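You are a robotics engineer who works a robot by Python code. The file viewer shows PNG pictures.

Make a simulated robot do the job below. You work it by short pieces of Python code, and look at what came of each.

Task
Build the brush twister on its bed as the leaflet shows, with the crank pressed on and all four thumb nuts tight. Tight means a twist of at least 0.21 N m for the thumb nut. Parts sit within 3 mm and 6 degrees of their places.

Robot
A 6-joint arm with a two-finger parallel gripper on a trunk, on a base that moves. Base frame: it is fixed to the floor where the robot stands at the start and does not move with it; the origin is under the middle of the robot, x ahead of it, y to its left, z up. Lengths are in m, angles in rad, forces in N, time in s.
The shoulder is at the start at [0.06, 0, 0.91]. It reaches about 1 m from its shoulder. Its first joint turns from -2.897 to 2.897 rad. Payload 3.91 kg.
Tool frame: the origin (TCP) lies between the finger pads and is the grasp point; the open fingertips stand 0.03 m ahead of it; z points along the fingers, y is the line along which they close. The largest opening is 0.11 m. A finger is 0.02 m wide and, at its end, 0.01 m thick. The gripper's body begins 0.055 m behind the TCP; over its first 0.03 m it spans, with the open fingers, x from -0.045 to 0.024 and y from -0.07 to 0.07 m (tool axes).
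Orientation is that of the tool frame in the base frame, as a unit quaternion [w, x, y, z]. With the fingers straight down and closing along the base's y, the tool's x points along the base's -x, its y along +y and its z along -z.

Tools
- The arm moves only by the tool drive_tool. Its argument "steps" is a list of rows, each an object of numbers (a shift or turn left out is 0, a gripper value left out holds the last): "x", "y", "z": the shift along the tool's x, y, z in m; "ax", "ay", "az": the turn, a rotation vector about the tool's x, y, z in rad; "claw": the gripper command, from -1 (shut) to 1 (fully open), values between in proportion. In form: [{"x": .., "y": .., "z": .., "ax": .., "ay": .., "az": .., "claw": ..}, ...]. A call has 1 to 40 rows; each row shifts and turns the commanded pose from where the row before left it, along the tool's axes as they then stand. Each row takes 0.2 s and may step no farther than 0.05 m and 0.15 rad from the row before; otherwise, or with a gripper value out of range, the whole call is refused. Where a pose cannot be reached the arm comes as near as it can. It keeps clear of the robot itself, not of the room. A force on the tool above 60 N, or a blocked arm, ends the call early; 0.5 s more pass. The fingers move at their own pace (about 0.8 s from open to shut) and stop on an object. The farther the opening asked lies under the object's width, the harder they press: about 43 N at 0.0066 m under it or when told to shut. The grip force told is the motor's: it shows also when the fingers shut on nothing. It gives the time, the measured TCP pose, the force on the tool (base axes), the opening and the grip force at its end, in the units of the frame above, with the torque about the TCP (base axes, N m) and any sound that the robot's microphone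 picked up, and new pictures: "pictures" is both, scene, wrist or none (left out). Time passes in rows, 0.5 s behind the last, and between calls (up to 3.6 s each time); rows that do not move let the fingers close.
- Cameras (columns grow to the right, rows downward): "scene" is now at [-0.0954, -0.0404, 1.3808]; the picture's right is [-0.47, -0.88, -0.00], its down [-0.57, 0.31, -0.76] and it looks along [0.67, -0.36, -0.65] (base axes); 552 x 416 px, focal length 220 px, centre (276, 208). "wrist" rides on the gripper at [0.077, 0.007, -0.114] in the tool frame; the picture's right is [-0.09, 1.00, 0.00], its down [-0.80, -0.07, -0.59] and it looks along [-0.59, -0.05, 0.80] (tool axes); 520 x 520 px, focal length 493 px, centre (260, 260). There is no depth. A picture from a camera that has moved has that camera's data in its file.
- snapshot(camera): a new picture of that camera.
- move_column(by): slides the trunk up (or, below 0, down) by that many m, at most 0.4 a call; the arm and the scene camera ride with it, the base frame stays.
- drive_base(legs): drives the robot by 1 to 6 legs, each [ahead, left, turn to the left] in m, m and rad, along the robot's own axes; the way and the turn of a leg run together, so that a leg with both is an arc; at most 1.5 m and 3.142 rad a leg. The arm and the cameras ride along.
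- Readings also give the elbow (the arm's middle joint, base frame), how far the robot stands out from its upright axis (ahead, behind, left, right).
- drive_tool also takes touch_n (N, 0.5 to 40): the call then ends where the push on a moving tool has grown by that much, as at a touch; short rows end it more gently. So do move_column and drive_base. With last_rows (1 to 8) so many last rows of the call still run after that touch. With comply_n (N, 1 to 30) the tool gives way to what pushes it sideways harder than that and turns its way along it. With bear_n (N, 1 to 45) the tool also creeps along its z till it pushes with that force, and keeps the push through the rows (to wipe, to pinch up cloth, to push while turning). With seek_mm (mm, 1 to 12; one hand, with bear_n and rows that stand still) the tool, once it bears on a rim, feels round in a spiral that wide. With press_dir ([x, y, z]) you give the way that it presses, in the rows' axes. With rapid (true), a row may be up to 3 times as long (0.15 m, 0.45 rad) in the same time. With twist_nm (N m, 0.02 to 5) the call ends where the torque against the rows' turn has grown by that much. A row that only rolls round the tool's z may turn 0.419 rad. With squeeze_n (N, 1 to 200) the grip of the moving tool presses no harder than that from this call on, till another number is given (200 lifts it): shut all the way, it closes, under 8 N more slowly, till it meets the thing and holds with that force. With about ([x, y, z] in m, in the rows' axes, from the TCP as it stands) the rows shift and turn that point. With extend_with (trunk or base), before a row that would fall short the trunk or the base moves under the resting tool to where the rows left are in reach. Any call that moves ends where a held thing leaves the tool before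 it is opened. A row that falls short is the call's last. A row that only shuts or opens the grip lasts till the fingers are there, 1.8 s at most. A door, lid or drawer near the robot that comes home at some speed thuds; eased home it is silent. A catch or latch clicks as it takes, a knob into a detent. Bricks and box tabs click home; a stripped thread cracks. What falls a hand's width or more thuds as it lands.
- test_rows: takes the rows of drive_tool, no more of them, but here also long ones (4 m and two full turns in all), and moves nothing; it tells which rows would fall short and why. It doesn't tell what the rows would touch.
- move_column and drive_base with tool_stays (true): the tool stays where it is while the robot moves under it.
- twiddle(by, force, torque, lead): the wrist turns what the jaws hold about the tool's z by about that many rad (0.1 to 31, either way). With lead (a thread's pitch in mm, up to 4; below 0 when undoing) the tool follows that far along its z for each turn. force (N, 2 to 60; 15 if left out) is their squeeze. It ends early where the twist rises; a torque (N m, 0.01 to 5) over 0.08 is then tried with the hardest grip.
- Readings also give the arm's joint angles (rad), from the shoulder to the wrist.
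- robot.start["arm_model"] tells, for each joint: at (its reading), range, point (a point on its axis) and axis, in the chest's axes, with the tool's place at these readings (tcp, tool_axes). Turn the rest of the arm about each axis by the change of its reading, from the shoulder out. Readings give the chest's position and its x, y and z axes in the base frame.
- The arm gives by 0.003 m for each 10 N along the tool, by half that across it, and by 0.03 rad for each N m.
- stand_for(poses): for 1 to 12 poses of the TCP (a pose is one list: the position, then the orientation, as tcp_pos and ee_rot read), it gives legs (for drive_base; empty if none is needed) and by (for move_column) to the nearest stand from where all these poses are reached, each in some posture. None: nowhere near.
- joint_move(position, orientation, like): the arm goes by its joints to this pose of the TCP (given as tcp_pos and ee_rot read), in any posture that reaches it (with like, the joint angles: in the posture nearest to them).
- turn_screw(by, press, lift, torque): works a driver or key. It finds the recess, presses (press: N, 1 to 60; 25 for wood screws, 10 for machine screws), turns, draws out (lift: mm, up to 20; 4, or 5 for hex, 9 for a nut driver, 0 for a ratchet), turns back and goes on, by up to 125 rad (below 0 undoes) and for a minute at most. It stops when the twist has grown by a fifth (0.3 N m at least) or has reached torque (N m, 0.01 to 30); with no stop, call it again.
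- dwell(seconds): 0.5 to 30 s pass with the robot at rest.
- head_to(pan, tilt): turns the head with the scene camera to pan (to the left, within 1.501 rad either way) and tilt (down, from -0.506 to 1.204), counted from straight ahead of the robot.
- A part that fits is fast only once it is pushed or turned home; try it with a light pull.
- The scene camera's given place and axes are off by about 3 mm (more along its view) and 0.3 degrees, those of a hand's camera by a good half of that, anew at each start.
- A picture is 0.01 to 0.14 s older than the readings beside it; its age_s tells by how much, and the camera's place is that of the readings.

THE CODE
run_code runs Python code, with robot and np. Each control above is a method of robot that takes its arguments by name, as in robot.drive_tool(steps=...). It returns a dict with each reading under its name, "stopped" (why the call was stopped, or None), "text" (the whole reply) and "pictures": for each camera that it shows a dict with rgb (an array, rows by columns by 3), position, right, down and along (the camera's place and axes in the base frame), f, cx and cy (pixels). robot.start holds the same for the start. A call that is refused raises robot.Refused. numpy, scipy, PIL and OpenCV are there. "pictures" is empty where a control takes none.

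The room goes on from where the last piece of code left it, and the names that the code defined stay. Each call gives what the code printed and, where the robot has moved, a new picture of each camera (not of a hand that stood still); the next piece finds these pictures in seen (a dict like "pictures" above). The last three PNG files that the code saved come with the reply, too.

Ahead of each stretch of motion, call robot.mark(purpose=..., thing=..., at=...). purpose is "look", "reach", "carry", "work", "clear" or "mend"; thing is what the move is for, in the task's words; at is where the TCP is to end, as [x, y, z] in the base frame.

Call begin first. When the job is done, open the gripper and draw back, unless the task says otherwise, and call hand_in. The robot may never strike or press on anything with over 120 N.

Request:
begin()

```text
The code runs in /workdir/runs/start0.
t: 0.0
tcp_pos: [0.3485, -0.0794, 1.0533]
ee_rot: [0.0, 0.001, 1.0, 0.0]
force: [-0.3, -0.4, 0.2]
wrist_torque: [-0.03, 0.02, 0.01]
finger_gap: 0.1103
gripper_force: 0.1
joint angles: [0.049, -0.026, 0.0, 1.681, 0.0, 1.487, -0.049]
elbow: [-0.0029, 0.0039, 1.3368]
trunk travel left (down, up): [-0.325, 0.215]
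robot x, y, heading: [-0.0016, -0.0006, -0.003]
stands out: [0.394, 0.28, 0.28, 0.28]
chest position: [0.0006, -0.0001, 0.9099]
chest axes: [[1.0, 0.0, 0.0], [0.0, 1.0, 0.0001], [0.0, -0.0001, 1.0]]
head pan, tilt: [-0.494, 0.703]
at 0 s; pictures: scene, wrist
```

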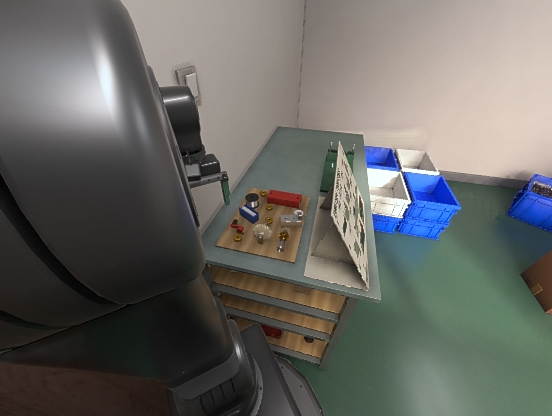

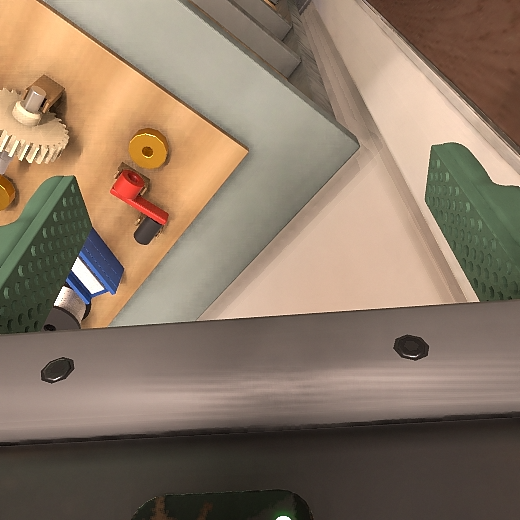

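```python
from PIL import Image
import cv2
print({k:v for k,v in robot.start.items() if k not in('pictures','text')})
for k,p in robot.start['pictures'].items():
    print(k,{a:b for a,b in p.items() if a!='rgb'})
def up(p,box=None,s=4,name='a.png'):
    im=Image.fromarray(p['rgb'] if isinstance(p,dict) else p)
    if box: im=im.crop(box)
    im=im.resize((im.width*s,im.height*s),Image.BICUBIC); im.save(name)
up(robot.start['pictures']['scene'],(190,110,400,320),5,'a.png')
up(robot.start['pictures']['wrist'],None,2,'b.png')
```

```text
{'stopped': None, 't': 0.0, 'tcp_pos': [0.3485, -0.0794, 1.0533], 'ee_rot': [0.0, 0.001, 1.0, 0.0], 'force': [-0.3, -0.4, 0.2], 'wrist_torque': [-0.03, 0.02, 0.01], 'finger_gap': 0.1103, 'gripper_force': 0.1, 'joint angles': [0.049, -0.026, 0.0, 1.681, 0.0, 1.487, -0.049], 'elbow': [-0.0029, 0.0039, 1.3368], 'trunk travel left (down, up)': [-0.325, 0.215], 'robot x, y, heading': [-0.0016, -0.0006, -0.003], 'stands out': [0.394, 0.28, 0.28, 0.28], 'chest position': [0.0006, -0.0001, 0.9099], 'chest axes': [[1.0, 0.0, 0.0], [0.0, 1.0, 0.0001], [0.0, -0.0001, 1.0]], 'head pan, tilt': [-0.494, 0.703], 'arm_model': {'at': [0.04887, -0.02688, 0.0, 1.68128, 0.0, 1.48737, -0.04887], 'range': [[-2.86234, 2.86234], [-1.46608, 2.05949], [0.0, 0.0], [0.03491, 2.6529], [-2.86234, 2.86234], [-2.00713, 2.00713], [-3.00197, 3.00197]], 'point': [[0.06, 0.0001, -0.1799], [0.06, 0.0001, 0.0001], [0.0566, 0.0003, 0.1291], [-0.0015, 0.0032, 0.4286], [0.109, -0.0022, 0.3692], [0.3495, -0.0792, 0.3488], [0.3495, -0.0792, 0.2788]], 'axis': [[0.0, -0.0001, -1.0], [0.0488, 0.9988, -0.0001], [0.0, 0.0, 0.0], [0.0488, 0.9988, -0.0001], [0.9953, -0.0486, -0.0835], [0.0488, 0.9988, -0.0002], [-0.0001, -0.0002, -1.0]], 'slides': [False, False, False, False, False, False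, False], 'tcp': [0.3495, -0.0792, 0.1438], 'tool_axes': [[-1.0, -0.0001, 0.0001], [-0.0001, 1.0, -0.0002], [-0.0001, -0.0002, -1.0]]}}
scene {'position': array([-0.0954, -0.0404,  1.3808]), 'right': array([-4.742e-01, -8.804e-01, -1.000e-04]), 'down': array([-0.5691,  0.3066, -0.763 ]), 'along': array([ 0.6718, -0.3617, -0.6464]), 'f': 220.1, 'cx': 276.0, 'cy': 208.0, 'age_s': 0.041}
wrist {'position': array([ 0.2737, -0.0721,  1.168 ]), 'right': array([8.95e-02, 9.96e-01, 8.00e-04]), 'down': array([ 0.8008, -0.0725,  0.5944]), 'along': array([ 0.5921, -0.0526, -0.8042]), 'f': 492.6, 'cx': 260.0, 'cy': 260.0, 'age_s': 0.033}
at 0 s; pictures: a.png, b.png
```

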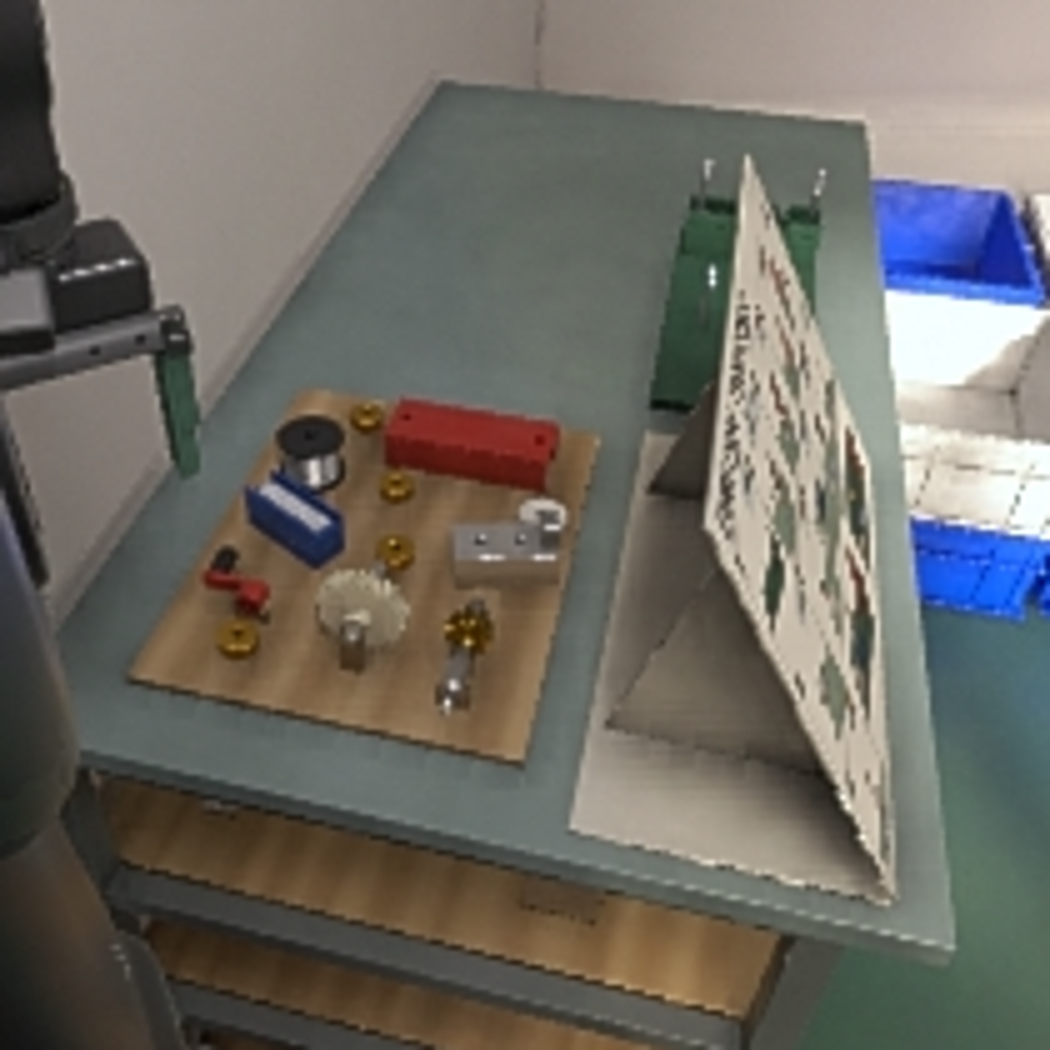

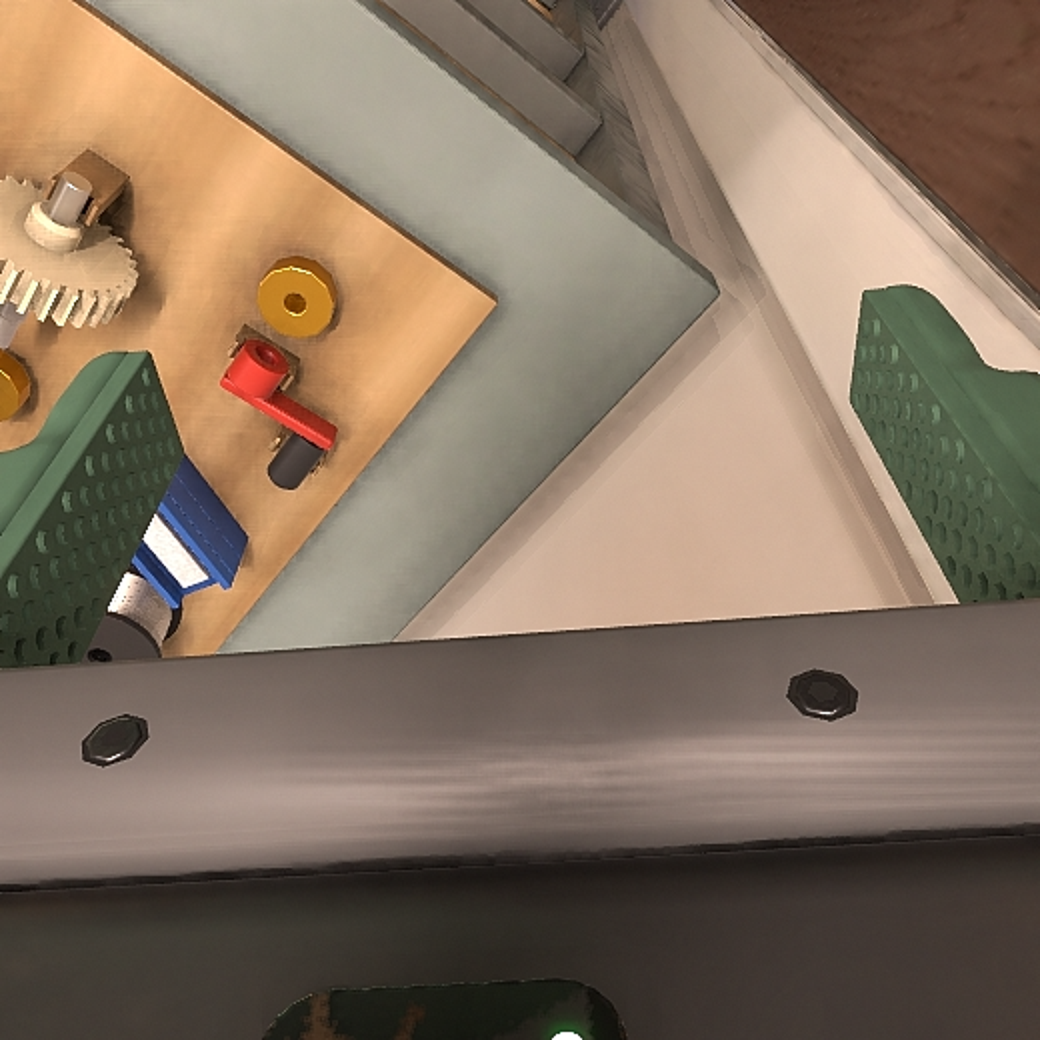

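```python
def ray(p,u,v):
    d=np.array(p['along'])+np.array(p['right'])*(u-p['cx'])/p['f']+np.array(p['down'])*(v-p['cy'])/p['f']
    return np.array(p['position']),d/np.linalg.norm(d)
def onz(p,u,v,z):
    o,d=ray(p,u,v); return o+d*(z-o[2])/d[2]
def tri(obs):
    A=np.zeros((3,3));b=np.zeros(3)
    for p,u,v in obs:
        o,d=ray(p,u,v);M=np.eye(3)-np.outer(d,d);A+=M;b+=M@o
    x=np.linalg.solve(A,b)
    res=[np.linalg.norm(np.cross(x-ray(*q)[0],ray(*q)[1])) for q in obs]
    return x,np.round(res,4)
def proj(p,X):
    d=np.array(X)-np.array(p['position'])
    z=d@np.array(p['along'])
    return np.array([p['cx']+p['f']*(d@np.array(p['right']))/z,p['cy']+p['f']*(d@np.array(p['down']))/z])
np.set_printoptions(precision=4,suppress=True,linewidth=150)
S0=robot.start['pictures']['scene'];W0=robot.start['pictures']['wrist']
def c(u,v,box=(190,110),s=5): return box[0]+u/s,box[1]+v/s
print('tray corner',tri([(S0,*c(130,680)),(W0,248.5,150)]))
print('nut',tri([(S0,*c(238,635)),(W0,147.5,150)]))
for z in (0.75,0.8):
  print(z)
  for n,uv in dict(far_l=(441,83),far_r=(866,122),near_r=(955,947),near_l_edge=(80,752),t1=(130,680),t2=(523,763),t3=(600,436),t4=(303,392),l1=(570,828),l2=(895,903),l3=(645,432),bed=(650,405)).items():
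    print(n,onz(S0,*c(*uv),z))
  print('corner',onz(W0,359,146,z))
```

```text
tray corner (array([ 0.441 , -0.0946,  0.7869]), array([0.0017, 0.0017]))
nut (array([ 0.4221, -0.17  ,  0.8129]), array([0.002, 0.002]))
0.75
far_l [ 1.4244 -0.8785  0.75  ]
far_r [ 0.9915 -1.3511  0.75  ]
near_r [ 0.0416 -0.4689  0.75  ]
near_l_edge [ 0.4281 -0.047   0.75  ]
t1 [ 0.4744 -0.0961  0.75  ]
t2 [ 0.2749 -0.3122  0.75  ]
t3 [ 0.5535 -0.5715  0.75  ]
t4 [ 0.7521 -0.3538  0.75  ]
l1 [ 0.2174 -0.3122  0.75  ]
l2 [ 0.079  -0.4588  0.75  ]
l3 [ 0.5385 -0.6126  0.75  ]
bed [ 0.5713 -0.6432  0.75  ]
corner [0.4623 0.0009 0.75  ]
0.8
far_l [ 1.304 -0.812  0.8  ]
far_r [ 0.9054 -1.2472  0.8   ]
near_r [ 0.0308 -0.4349  0.8   ]
near_l_edge [ 0.3866 -0.0465  0.8   ]
t1 [ 0.4292 -0.0917  0.8   ]
t2 [ 0.2455 -0.2906  0.8   ]
t3 [ 0.5021 -0.5294  0.8   ]
t4 [ 0.685 -0.329  0.8  ]
l1 [ 0.1926 -0.2907  0.8   ]
l2 [ 0.0652 -0.4256  0.8   ]
l3 [ 0.4882 -0.5672  0.8   ]
bed [ 0.5185 -0.5954  0.8   ]
corner [ 0.4397 -0.0079  0.8   ]
at 0 s; pictures: none, as the robot has not moved
```

```python
robot.mark(purpose="look",thing="floor in front of the bench",at=[0.3485,-0.0794,1.0533])
r=robot.head_to(pan=-1.5,tilt=0.8)
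S1=r['pictures']['scene']; print({a:b for a,b in S1.items() if a!='rgb'})
up(S1,None,2,'a.png')
```

```text
{'position': array([-0.1643, -0.0807,  1.3729]), 'right': array([-0.9974, -0.0722, -0.0001]), 'down': array([-0.0516,  0.714 , -0.6982]), 'along': array([ 0.0504, -0.6964, -0.7159]), 'f': 220.1, 'cx': 276.0, 'cy': 208.0, 'age_s': 0.051}
at 2 s; pictures: scene, wrist, a.png
```

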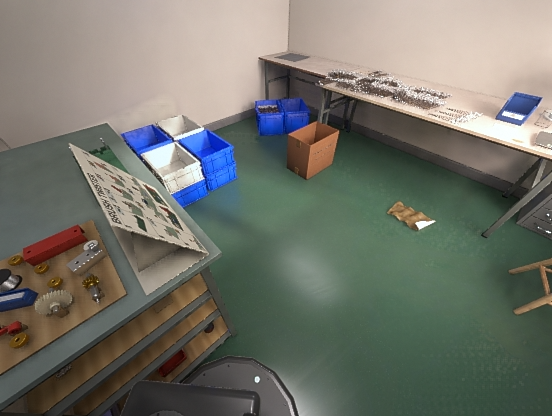

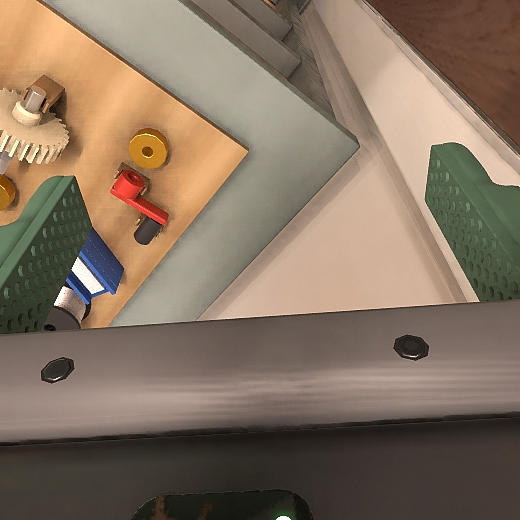

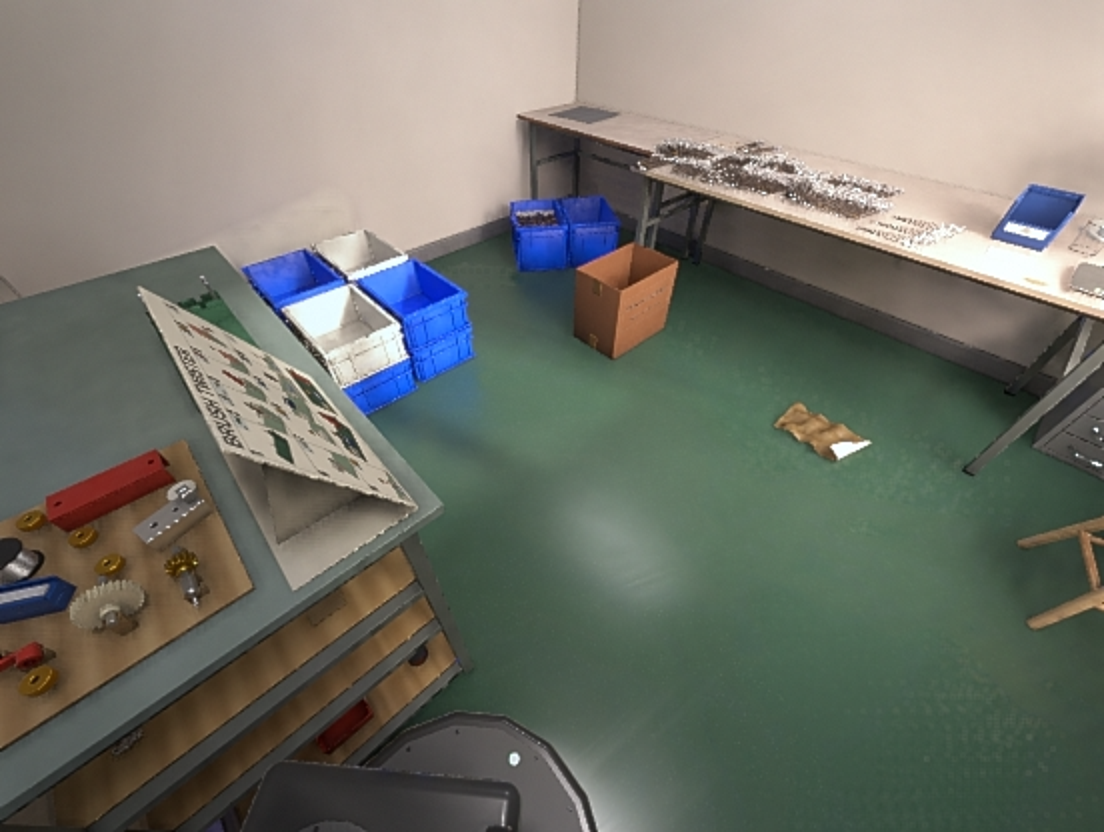

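```python
x,res=tri([(S0,*c(955,947)),(S1,441/2,505/2)]);print('near_r',x,res)
x,res=tri([(S0,*c(866,122)),(S1,215/2,246/2)]);print('far_r',x,res)
x,res=tri([(S0,*c(748,155)),(S1,137/2,287/2)]);print('leaf top far',x,res)
x,res=tri([(S0,*c(705,527)),(S1,226/2,452/2)]);print('leaf top near',x,res)
x,res=tri([(S0,*c(895,903)),(S1,415/2,510/2)]);print('leaf bot near',x,res)
x,res=tri([(S0,*c(523,763)),(S1,253/2,589/2)]);print('t2',x,res)
for n,uv in dict(crate1=(367,414),crate2=(415,388),crate3=(473,358),box=(614,359),bag=(838,460),bag2=(778,427),stool=(1020,546),stool2=(1030,627),leg=(468,670),leg2=(968,473)).items():
    print(n,onz(S1,uv[0]/2,uv[1]/2,0))
print(onz(S1,441/2,505/2,0.79),onz(S1,215/2,246/2,0.79))
```

```text
near_r [ 0.0332 -0.4424  0.7906] [0.0009 0.0009]
far_r [ 0.9829 -1.3413  0.7571] [0.0021 0.0021]
leaf top far [ 0.4794 -0.6165  1.0451] [0.0006 0.0006]
leaf top near [ 0.1855 -0.341   1.028 ] [0.0005 0.0005]
leaf bot near [ 0.062  -0.4179  0.8126] [0.0006 0.0006]
t2 [ 0.2532 -0.2967  0.7878] [0.0008 0.0008]
crate1 [ 0.7407 -1.37    0.    ]
crate2 [ 0.5801 -1.5515  0.    ]
crate3 [ 0.3555 -1.7917  0.    ]
box [-0.3473 -1.8344  0.    ]
bag [-1.2175 -1.2547  0.    ]
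bag2 [-1.0309 -1.4203  0.    ]
stool [-1.6906 -0.9178  0.    ]
stool2 [-1.546  -0.6459  0.    ]
leg [ 0.0946 -0.4128  0.    ]
leg2 [-1.6946 -1.2251  0.    ]
[ 0.0339 -0.4438  0.79  ] [ 0.9251 -1.2785  0.79  ]
at 2 s; pictures: none, as the robot has not moved
```

```python
O=np.array([0.033,-0.443]);E1=np.array([0.730,-0.684]);E1/=np.linalg.norm(E1);E2=np.array([-E1[1],E1[0]])
HB=np.arctan2(E2[1],E2[0])
def B2W(a,b,z=None):
    p=O+a*E1+b*E2
    return p if z is None else np.array([p[0],p[1],z])
def W2B(p):
    d=np.array(p[:2])-O
    return np.array([d@E1,d@E2]+list(p[2:]))
def leg(p0,p1):
    dx=np.array(p1[:2])-np.array(p0[:2]);h=p0[2];th=p1[2]-p0[2]
    l=np.array([[np.cos(h),np.sin(h)],[-np.sin(h),np.cos(h)]])@dx
    if abs(th)>1e-4:
        V=np.array([[np.sin(th),-(1-np.cos(th))],[1-np.cos(th),np.sin(th)]])/th
        l=np.linalg.solve(V,l)
    return [float(l[0]),float(l[1]),float(th)]
def show(r):
    print({k:r[k] for k in ('stopped','t','tcp_pos','ee_rot','force','wrist_torque','finger_gap','gripper_force','joint angles','robot x, y, heading','chest position') if k in r})
    if 'tcp_pos' in r: print(' bench tcp',W2B(r['tcp_pos']))
P=[[-0.0016,-0.0006,-0.003],[*B2W(-0.38,-0.15),0.0],[*B2W(0.03,-0.42),HB],[*B2W(0.17,-0.37),HB]]
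legs=[leg(P[i],P[i+1]) for i in range(3)];print(legs)
robot.mark(purpose="look",thing="leaflet",at=list(B2W(0.25,-0.02,1.2)))
r=robot.move_column(by=0.15);show(r)
r=robot.drive_base(legs=legs);show(r)
r=robot.head_to(pan=-0.45,tilt=0.8);show(r)
```

```text
[[-0.34481812721042177, -0.2925544921758168, 0.003], [-0.0871038633321344, -0.4973028351769102, 0.8179185189343623], [0.04999999999999997, -0.14000000000000007, 0.0]]
{'stopped': None, 't': 4.1, 'tcp_pos': [0.3487, -0.0807, 1.2035], 'ee_rot': [0.0, 0.001, 1.0, 0.0], 'force': [-0.7, -0.2, -0.3], 'wrist_torque': [0.05, 0.0, 0.03], 'finger_gap': 0.1103, 'gripper_force': 0.0, 'joint angles': [0.051, -0.028, 0.0, 1.681, 0.0, 1.489, -0.051], 'robot x, y, heading': [-0.0016, -0.0006, -0.003], 'chest position': [0.0001, 0.0003, 1.0585]}
 bench tcp [-0.0173  0.4802  1.2035]
{'stopped': None, 't': 10.7, 'tcp_pos': [0.2042, -0.6405, 1.2036], 'ee_rot': [0.0, -0.394, 0.919, 0.001], 'force': [0.3, -0.8, -0.3], 'wrist_torque': [-0.01, -0.03, -0.02], 'finger_gap': 0.1103, 'gripper_force': 0.0, 'joint angles': [0.049, -0.026, 0.0, 1.681, 0.0, 1.489, -0.049], 'robot x, y, heading': [-0.0925, -0.8367, 0.812], 'chest position': [-0.0942, -0.8413, 1.0603]}
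 bench tcp [ 0.26   -0.0271  1.2036]
{'stopped': None, 't': 12.4, 'tcp_pos': [0.2042, -0.6404, 1.2037], 'ee_rot': [0.0, -0.394, 0.919, 0.001], 'force': [-0.2, 0.0, 0.0], 'wrist_torque': [-0.02, 0.01, -0.01], 'finger_gap': 0.1103, 'gripper_force': 0.0, 'joint angles': [0.049, -0.026, 0.0, 1.681, 0.0, 1.489, -0.049], 'robot x, y, heading': [-0.0923, -0.8368, 0.812], 'chest position': [-0.0941, -0.8413, 1.0603]}
 bench tcp [ 0.2599 -0.027   1.2037]
at 12 s; pictures: scene, wrist
```

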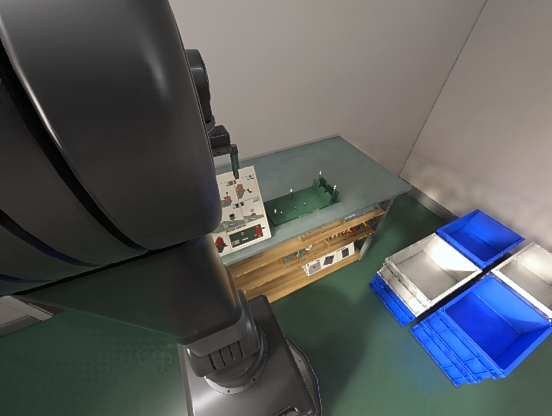

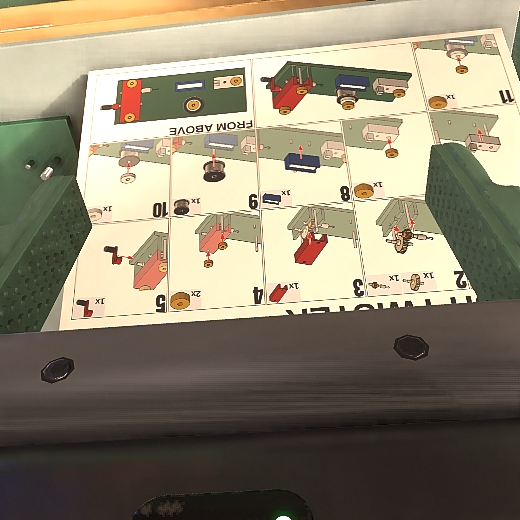

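```python
W1=seen['wrist'];S2=seen['scene']
im=Image.fromarray(W1['rgb']).rotate(180).crop((0,180,480,500)); im=im.resize((im.width*3,im.height*3),Image.LANCZOS); im.save('a.png')
up(S2,(200,130,420,290),6,'b.png')
```

```text
at 12 s; pictures: a.png, b.png
```

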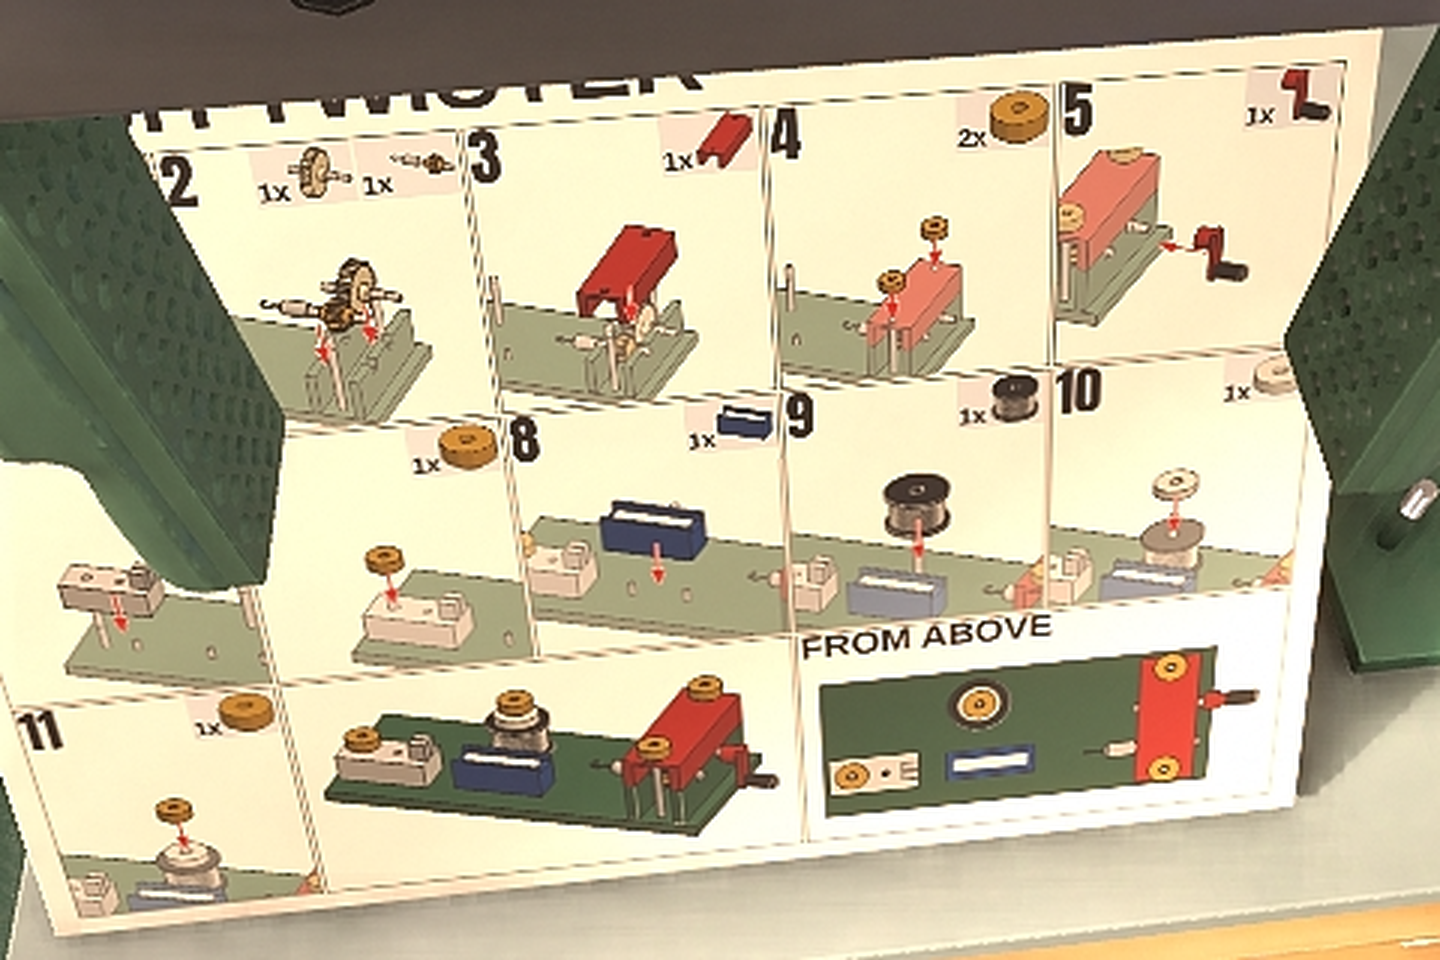

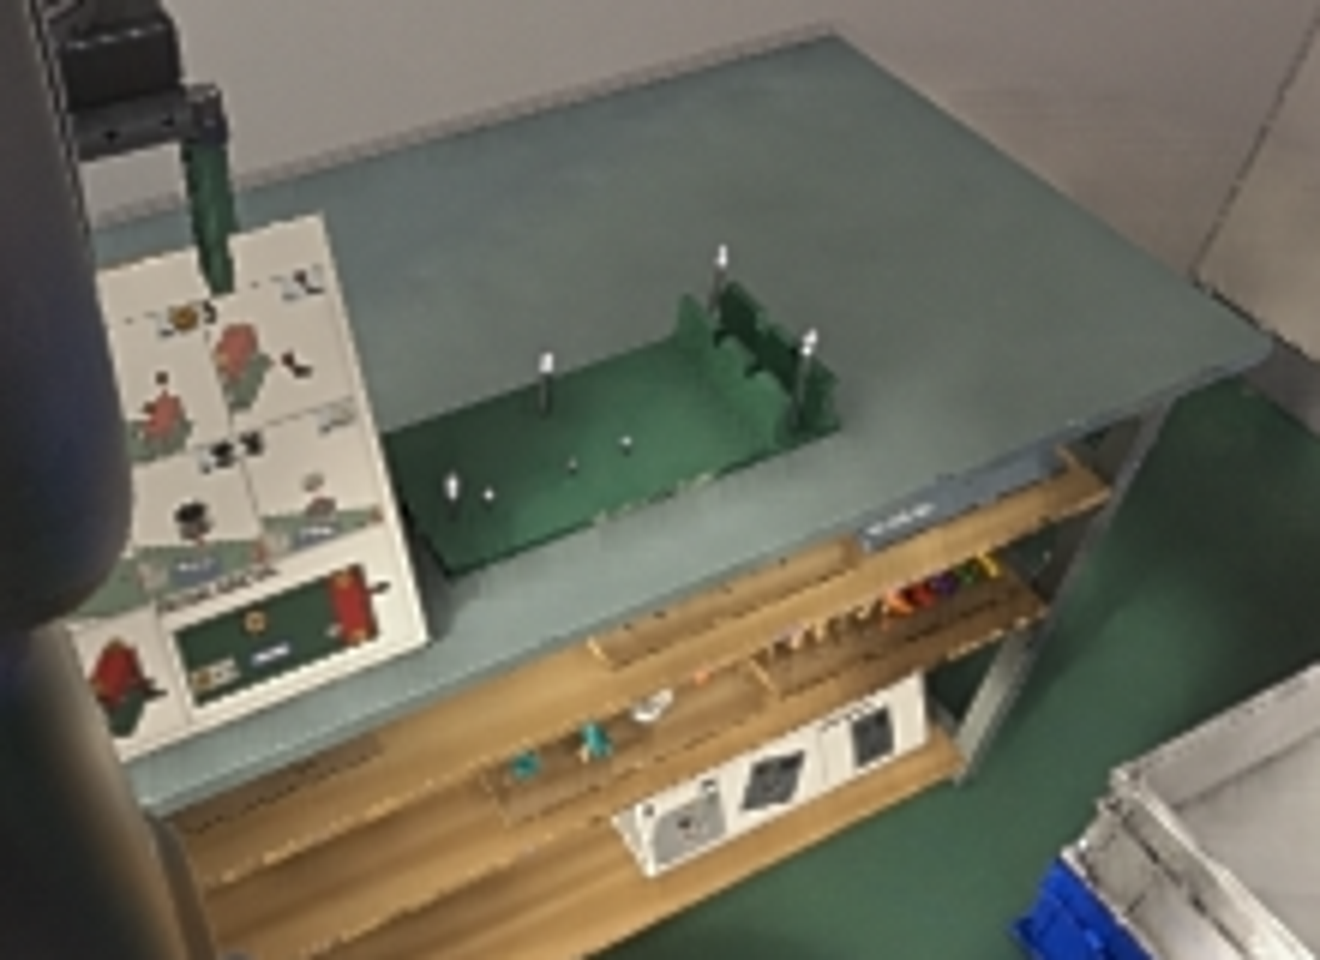

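```python
c2=lambda u,v:c(u,v,(200,130),6)
for n,uv in dict(bed_fl=(450,575),bed_fr=(842,428),bench_fr=(1270,345),bench_br=(835,35)).items():
    print(n,W2B(onz(S2,*c2(*uv),0.795)))
x,res=tri([(S0,*c(709,161)),(S2,*c2(723,248))]);print('stud back',W2B(x),res)
x,res=tri([(S0,*c(824,172)),(S2,*c2(812,332))]);print('stud front',W2B(x),res)
x,res=tri([(S0,*c(712,267)),(S2,*c2(547,354))]);print('stud spool',W2B(x),res)
x,res=tri([(W1,50,170),(S2,*c2(452,476))]);print('stud tail',W2B(x),res)
for n,(a,b) in dict(gear=((362,605),(108,605)),pinion=((470,630),(182,565)),nut1=((238,635),(39,682)),nut2=((395,550),(110,565)),nut3=((397,485),(82,538)),nut4=((367,414),(31,520)),washer=((540,513),(182,491)),block=((503,543),(170,520)),cap=((475,425),(108,477))).items():
    x,res=tri([(S0,*c(*a)),(S1,b[0]/2,b[1]/2)]);print(n,W2B(x),res, W2B(onz(S0,*c(*a),0.81)))
R=Image.fromarray(W1['rgb']).rotate(180)
R.crop((50,215,270,330)).resize((1540,805),Image.LANCZOS).save('a.png')
R.crop((250,195,460,320)).resize((1470,875),Image.LANCZOS).save('b.png')
R.crop((100,380,440,480)).resize((1700,500),Image.LANCZOS).save('c.png')
```

```text
bed_fl [0.476  0.0696 0.795 ]
bed_fr [0.8211 0.0679 0.795 ]
bench_fr [ 1.2092 -0.0105  0.795 ]
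bench_br [1.2139 0.5879 0.795 ]
stud back [0.785  0.2053 0.892 ] [0.0009 0.0009]
stud front [0.7838 0.088  0.8936] [0.001 0.001]
stud spool [0.6158 0.1859 0.8595] [0.0003 0.0003]
stud tail [0.4903 0.098  0.8618] [0.0018 0.0018]
gear [0.1453 0.3924 0.8117] [0.0001 0.0001] [0.147 0.393 0.81 ]
pinion [0.1512 0.3144 0.8015] [0.0002 0.0002] [0.1434 0.3129 0.81  ]
nut1 [0.1194 0.4798 0.7832] [0.0001 0.0001] [0.0976 0.4676 0.81  ]
nut2 [0.234  0.3938 0.7854] [0.0009 0.0009] [0.2079 0.3861 0.81  ]
nut3 [0.2887 0.4076 0.8049] [0.001 0.001] [0.2815 0.4059 0.81  ]
nut4 [0.3918 0.4658 0.7925] [0.0011 0.0011] [0.3675 0.458  0.81  ]
washer [0.3284 0.2942 0.7665] [0.0012 0.0012] [0.2774 0.2881 0.81  ]
block [0.248  0.3114 0.7977] [0.0009 0.0009] [0.2363 0.309  0.81  ]
cap [0.3925 0.3649 0.8018] [0.0038 0.0038] [0.3761 0.3632 0.81  ]
at 12 s; pictures: a.png, b.png, c.png
```

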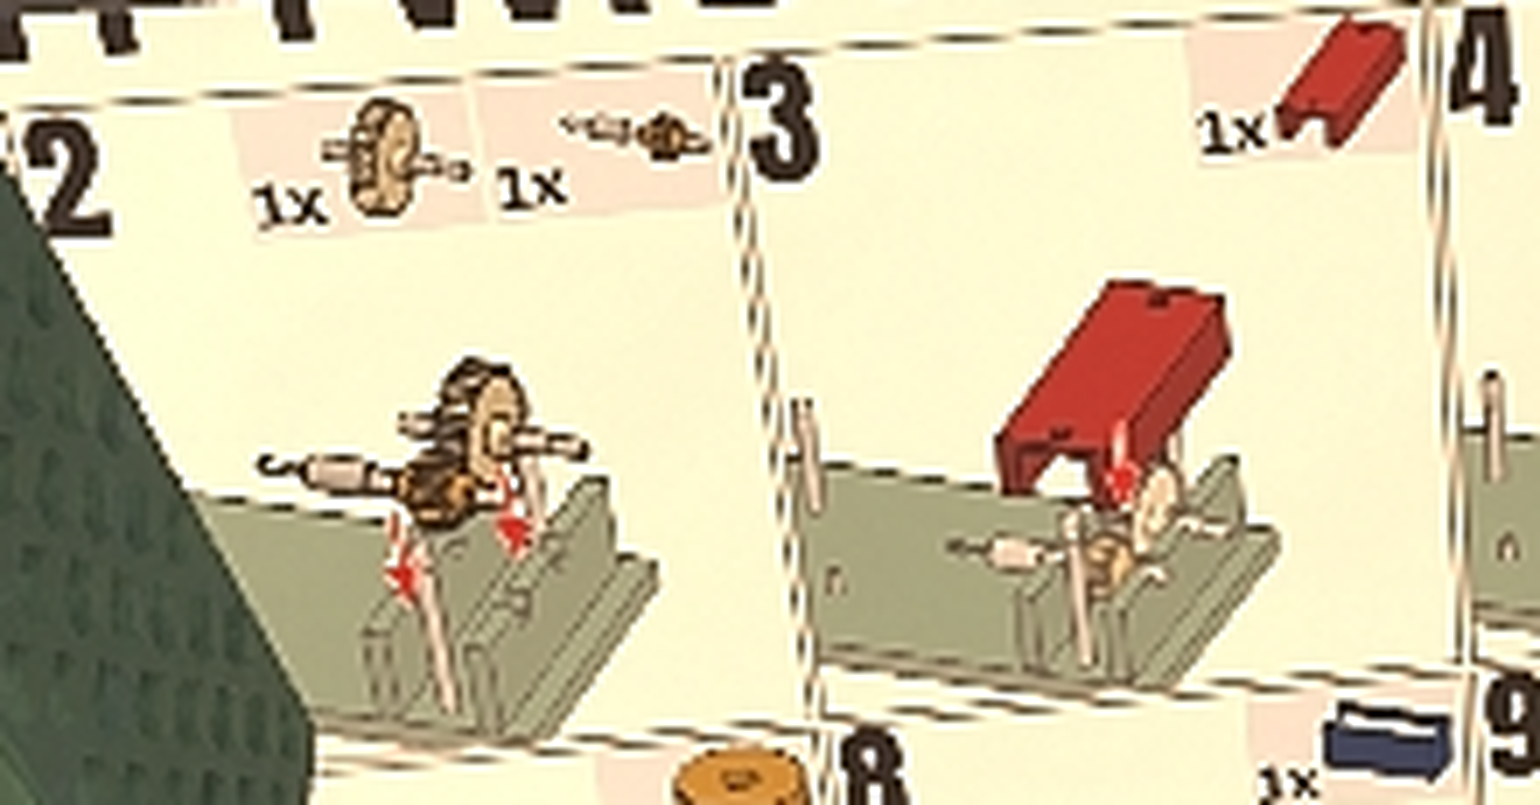

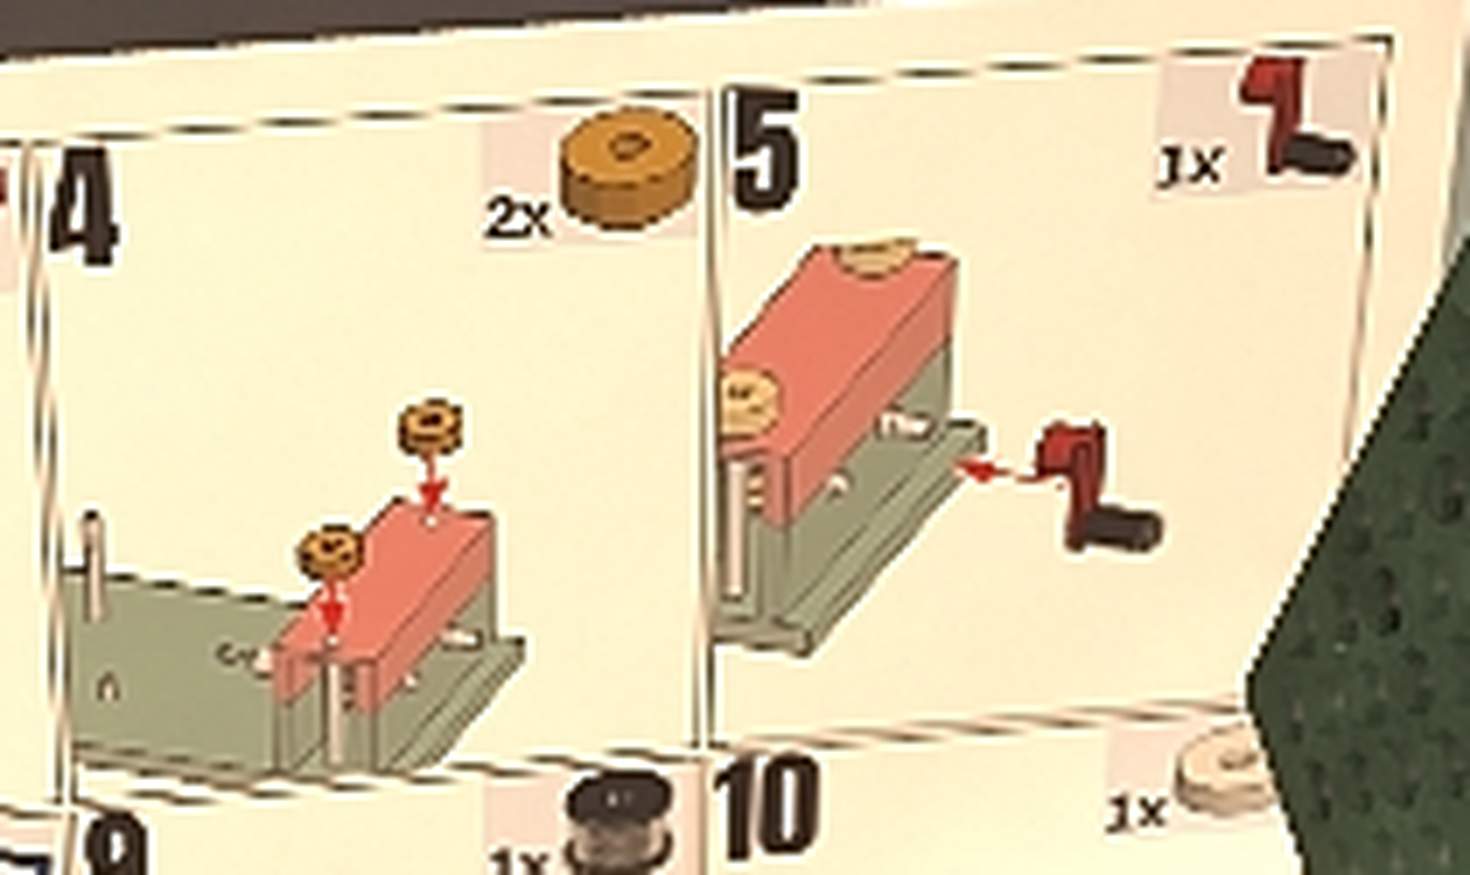

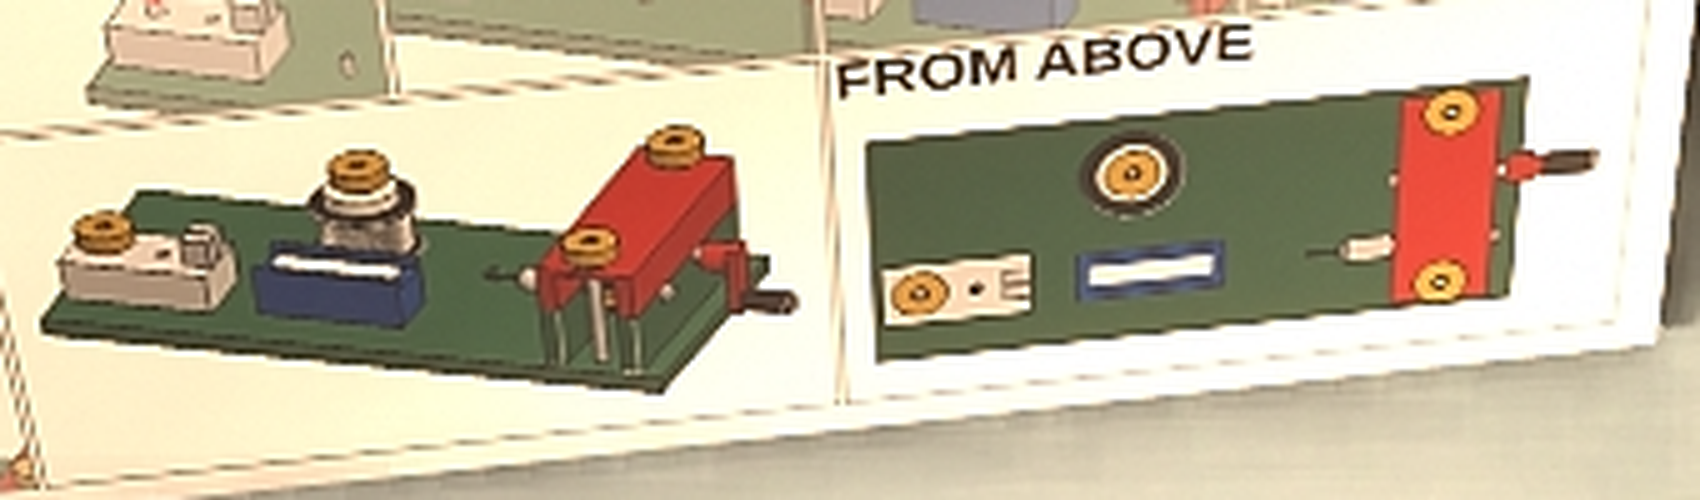

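```python
from scipy.spatial.transform import Rotation as Rot, Slerp
from scipy.interpolate import PchipInterpolator
from scipy.optimize import least_squares
def q2R(q): return Rot.from_quat([q[1],q[2],q[3],q[0]]).as_matrix()
def R2q(R):
    q=Rot.from_matrix(R).as_quat(); return [float(q[3]),float(q[0]),float(q[1]),float(q[2])]
RB=np.array([[E1[0],E2[0],0],[E1[1],E2[1],0],[0,0,1]]); OB=np.array([O[0],O[1],0])
R0=np.array([[0,-1,0],[-1,0,0],[0,0,-1.]])  # columns: tool x=-e2, y=-e1, z=-z (bench frame)
def Ry(deg): return Rot.from_euler('z',deg,degrees=True).as_matrix()@R0
def yawof(R):
    x=R[:,0]; return np.degrees(np.arctan2(x[0],-x[1]))
def tob(r): return RB.T@(np.array(r['tcp_pos'])-OB), RB.T@q2R(r['ee_rot'])
def tow(p): return RB@np.array(p,float)+OB
def camb(p):
    q=dict(p); q['position']=RB.T@(np.array(p['position'])-OB)
    for k in('right','down','along'): q[k]=RB.T@np.array(p[k])
    return q
AM=robot.start['arm_model']
def fk(q):
    T=np.eye(4);pts=[];axs=[]
    for i in range(7):
        a=np.array(AM['axis'][i]);p=np.array(AM['point'][i])
        pts.append((T@np.r_[p,1])[:3]);axs.append(T[:3,:3]@a)
        if i==2: continue
        Rr=Rot.from_rotvec(a/np.linalg.norm(a)*(q[i]-AM['at'][i])).as_matrix()
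        M=np.eye(4);M[:3,:3]=Rr;M[:3,3]=p-Rr@p;T=T@M
    return (T@np.r_[AM['tcp'],1])[:3],T[:3,:3]@np.array(AM['tool_axes']).T,np.array(pts),np.array(axs)
def ik(p,R,base,q0=None):
    # base=(e1,e2,z,heading rel. to e2)
    C=Rot.from_euler('z',np.pi/2+base[3]).as_matrix();o=np.array(base[:3])
    pc=C.T@(np.array(p)-o);Rc=C.T@R
    q0=np.array(AM['at'] if q0 is None else q0);idx=[0,1,3,4,5,6]
    def f(x):
        q=q0.copy();q[idx]=x;a,b,_,_=fk(q)
        return np.r_[a-pc,0.2*Rot.from_matrix(b@Rc.T).as_rotvec()]
    rg=np.array(AM['range'])[idx]
    s=least_squares(f,q0[idx],bounds=(rg[:,0],rg[:,1]))
    q=q0.copy();q[idx]=s.x;_,_,pts,axs=fk(q)
    return q,np.linalg.norm(s.fun),(C@pts.T).T+o,(C@axs.T).T
base=(0.33,-0.30,1.12,0)
for n,p,y in [('gear',(0.147,0.393,0.84),-90),('pin',(0.13,0.31,0.83),-90),('nut1',(0.11,0.47,0.825),0),('crank',(0.16,0.5,0.83),-90),('washer',(0.30,0.29,0.825),-90),('house',(0.785,0.17,0.86),-90),('tail',(0.49,0.098,0.87),-90)]:
    q,e,pts,axs=ik(p,Ry(y),base);print(n,q,round(e,4),'elbow',pts[3],'wrist',pts[5])
print(yawof(tob(r)[1]),tob(r)[0])
W1b=camb(W1)
for n,uv in dict(leaf_br=(88.5,70.5),leaf_bl=(502,27),bedc=(70,117)).items(): print(n,onz(W1b,*uv,0.80),onz(W1b,*uv,0.81))
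x,res=tri([(W1,88.5,70.5),(S2,*c2(428,643))]);print('leaf br',W2B(x),res)
x,res=tri([(S0,*c(748,155)),(S1,137/2,287/2),(S2,*c2(322,212))]);print('leaf tr',W2B(x),res)
```

```text
gear [-0.3802  1.2631  0.      0.9397  0.0002  0.9388  1.9511] 0.0 elbow [0.1833 0.1264 1.298 ] wrist [0.147 0.393 1.045]
pin [-0.4601  1.1678  0.      1.2347  0.0002  0.7391  2.0309] 0.0 elbow [0.1629 0.0968 1.3347] wrist [0.13  0.31  1.035]
nut1 [-0.388   1.4809  0.      0.4655  0.0002  1.1952  0.388 ] 0.0 elbow [0.1695 0.1523 1.2085] wrist [0.11 0.47 1.03]
crank [-0.3115  1.526   0.      0.3454  0.0002  1.2702  1.8824] 0.0 elbow [0.1988 0.1667 1.1893] wrist [0.16  0.5   1.035]
washer [-0.1793  1.1135  0.      1.425   0.0003  0.6031  1.75  ] 0.0 elbow [0.2649 0.1179 1.3548] wrist [0.3  0.29 1.03]
house [0.7311 1.1516 0.     1.1432 0.0002 0.847  0.8398] 0.0 elbow [0.5785 0.0373 1.3409] wrist [0.785 0.17  1.065]
tail [0.2674 0.882  0.     1.9333 0.0004 0.3264 1.3031] 0.0 elbow [0.4091 0.0495 1.432 ] wrist [0.49  0.098 1.075]
-0.451091465697026 [ 0.2599 -0.027   1.2037]
leaf_br [0.4423 0.0208 0.8   ] [0.4387 0.0184 0.81  ]
leaf_bl [0.0314 0.02   0.8   ] [0.0357 0.0176 0.81  ]
bedc [0.4768 0.066  0.8   ] [0.4725 0.0628 0.81  ]
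leaf br [0.4384 0.02   0.8003] [0.0036 0.0036]
leaf tr [0.4418 0.1787 1.0464] [0.0008 0.0005 0.0004]
at 12 s; pictures: none, as the robot has not moved
```

```python
LOG=[]   # (label, wrist pic in bench frame, tcp, R)
ST={'r':r}
def cur(): return tob(ST['r'])
def rep(r,lab=''):
    ST['r']=r; p,R=tob(r)
    tilt=Rot.from_matrix(R@Ry(yawof(R)).T).as_rotvec()
    print(lab,'t',r['t'],'stop',r['stopped'],'| p',p,'yaw %.2f'%yawof(R),'tilt',np.round(np.degrees(tilt[:2]),2),'F',np.round(RB.T@np.array(r['force']),1),'T',np.round(RB.T@np.array(r['wrist_torque']),2),'gap',r['finger_gap'],'gf',r['gripper_force'],'j6',r['joint angles'][6],'cz',r['chest position'][2])
    for l in r['text'].split('\n'):
        if not any(l.startswith(k) for k in ('t:','tcp_pos','ee_rot','force:','wrist_torque','finger_gap','gripper_force','joint angles','elbow','trunk travel','robot x','stands out','chest','head pan')): print('   >',l)
    if r['pictures'] and 'wrist' in r['pictures']:
        LOG.append((lab,camb(r['pictures']['wrist']),p,R)); print('   LOG',len(LOG)-1)
    return r
def claw(w): return float(np.clip(w/0.055-1,-1,1))
def rel(poses,start):
    rows=[];p0,Ra=start
    for p,Rb in poses:
        d=Ra.T@(p-p0);a=Rot.from_matrix(Ra.T@Rb).as_rotvec()
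        rows.append(dict(x=float(d[0]),y=float(d[1]),z=float(d[2]),ax=float(a[0]),ay=float(a[1]),az=float(a[2])));p0,Ra=p,Rb
    return rows
def path(wps,v=0.04,w=0.13,start=None,ease=True):
    # wps: list of (pos, yaw deg[, (tilt about e1, about e2) deg]); smooth curve through them
    p0,Ra=start or cur(); y0=yawof(Ra); t0=np.degrees(Rot.from_matrix(Ra@Ry(y0).T).as_rotvec()[:2])
    y0+=360*np.round((ST.get('yaw',0)-y0)/360)
    K=[np.r_[p0,y0,t0]]+[np.r_[a[0],a[1],a[2] if len(a)>2 else (0,0)] for a in wps];K=np.array(K,float)
    cost=lambda D:np.maximum(np.linalg.norm(D[:,:3],axis=1)/v,np.radians(np.linalg.norm(D[:,3:],axis=1))/w)
    s=np.r_[0,np.cumsum(cost(np.diff(K,axis=0))+1e-6)]
    f=PchipInterpolator(s,K,axis=0);ss=np.linspace(0,s[-1],600);Q=f(ss)
    L=np.r_[0,np.cumsum(cost(np.diff(Q,axis=0))+1e-9)]
    n=max(1,int(np.ceil(L[-1]))+(2 if ease and L[-1]>1 else 0))
    wt=np.ones(n)
    if ease and n>=4: wt[0]=wt[-1]=0.33;wt[1]=wt[-2]=0.67
    u=np.cumsum(wt)/wt.sum()*L[-1]
    Q=f(np.interp(u,L,ss))
    poses=[(k[:3],Rot.from_rotvec(np.radians([k[4],k[5],0])).as_matrix()@Ry(k[3])) for k in Q]
    return rel(poses,(p0,Ra)),poses
def go(wps,lab='',gap=None,gap_at=0,pics='wrist',v=0.04,w=0.13,extra=[],ease=True,**kw):
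    rows,poses=path(wps,v,w,ease=ease)
    if gap is not None: rows[min(int(gap_at*len(rows)),len(rows)-1)]['claw']=claw(gap)
    rows+=extra
    ST['yaw']=wps[-1][1]
    while len(rows)>40:
        r=robot.drive_tool(steps=rows[:40],**kw);rows=rows[40:]
        if r['stopped']: return rep(r,lab)
    return rep(robot.drive_tool(steps=rows,pictures=pics,**kw),lab)
def mark(purpose,thing,p): robot.mark(purpose=purpose,thing=thing,at=[float(a) for a in tow(p)])
LOG.append(('W0',camb(W0),*tob(robot.start)));LOG.append(('W1',camb(W1),*tob(r)))
mark('look','gear housing on the bed',(0.70,0.145,1.0))
r=rep(robot.move_column(by=0.06))
r=rep(robot.drive_base(legs=[leg(r['robot x, y, heading'],[*B2W(0.33,-0.295),HB])]))
print(W2B(r['robot x, y, heading'][:2]),r['robot x, y, heading'])
r=go([((0.60,0.13,1.12),-80)],'bed far')
```

```text
t 13.7 stop None | p [ 0.2613 -0.0261  1.263 ] yaw -0.45 tilt [0.05 0.1 ] F [ 0.3 -0.5  0.3] T [-0.01  0.04  0.02] gap 0.1103 gf 0.0 j6 -0.051 cz 1.1193
 t 15.5 stop None | p [0.4114 0.0504 1.2637] yaw -0.09 tilt [0. 0.] F [-0.1 -0.1 -0.4] T [-0.   -0.03 -0.01] gap 0.1103 gf 0.1 j6 -0.051 cz 1.1198
[ 0.3313 -0.2991] [0.0703, -0.8878, 0.82]
bed far t 19.1 stop None | p [0.5999 0.1306 1.119 ] yaw -79.97 tilt [0.2 0.1] F [-0.4 -0.6  0.3] T [ 0.02 -0.01  0.  ] gap 0.1103 gf 0.1 j6 0.908 cz 1.1184
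   > joints allow a turn about the tool's z of: [2.094, -3.84]
   LOG 2
at 19 s; pictures: scene, wrist
```

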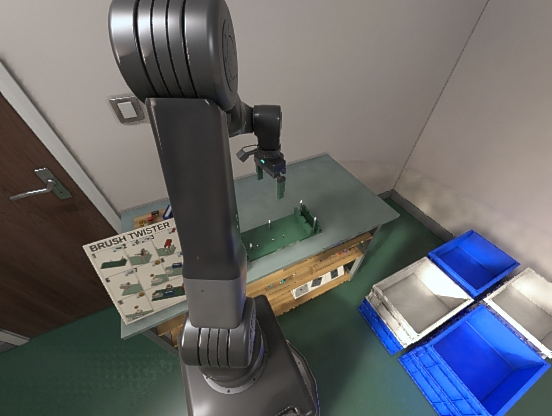

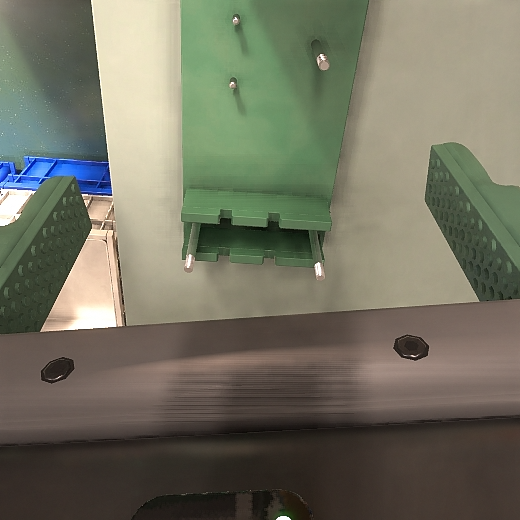

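```python
S3=seen['scene']
up(LOG[2][1],(160,170,350,300),7,'a.png')
up(S3,(70,200,200,330),7,'b.png')
r=go([((0.785,0.10,0.975),0)],'bed near')
up(LOG[3][1],(60,0,460,330),3,'c.png')
```

```text
bed near t 22.1 stop None | p [0.784  0.1004 0.9752] yaw -0.09 tilt [-0.11  0.05] F [-0.3 -0.4  0.5] T [-0.   -0.04 -0.04] gap 0.1103 gf 0.0 j6 -0.812 cz 1.1177
   > joints allow a turn about the tool's z of: [3.84, -2.094]
   LOG 3
at 22 s; pictures: scene, wrist, a.png, b.png, c.png
```

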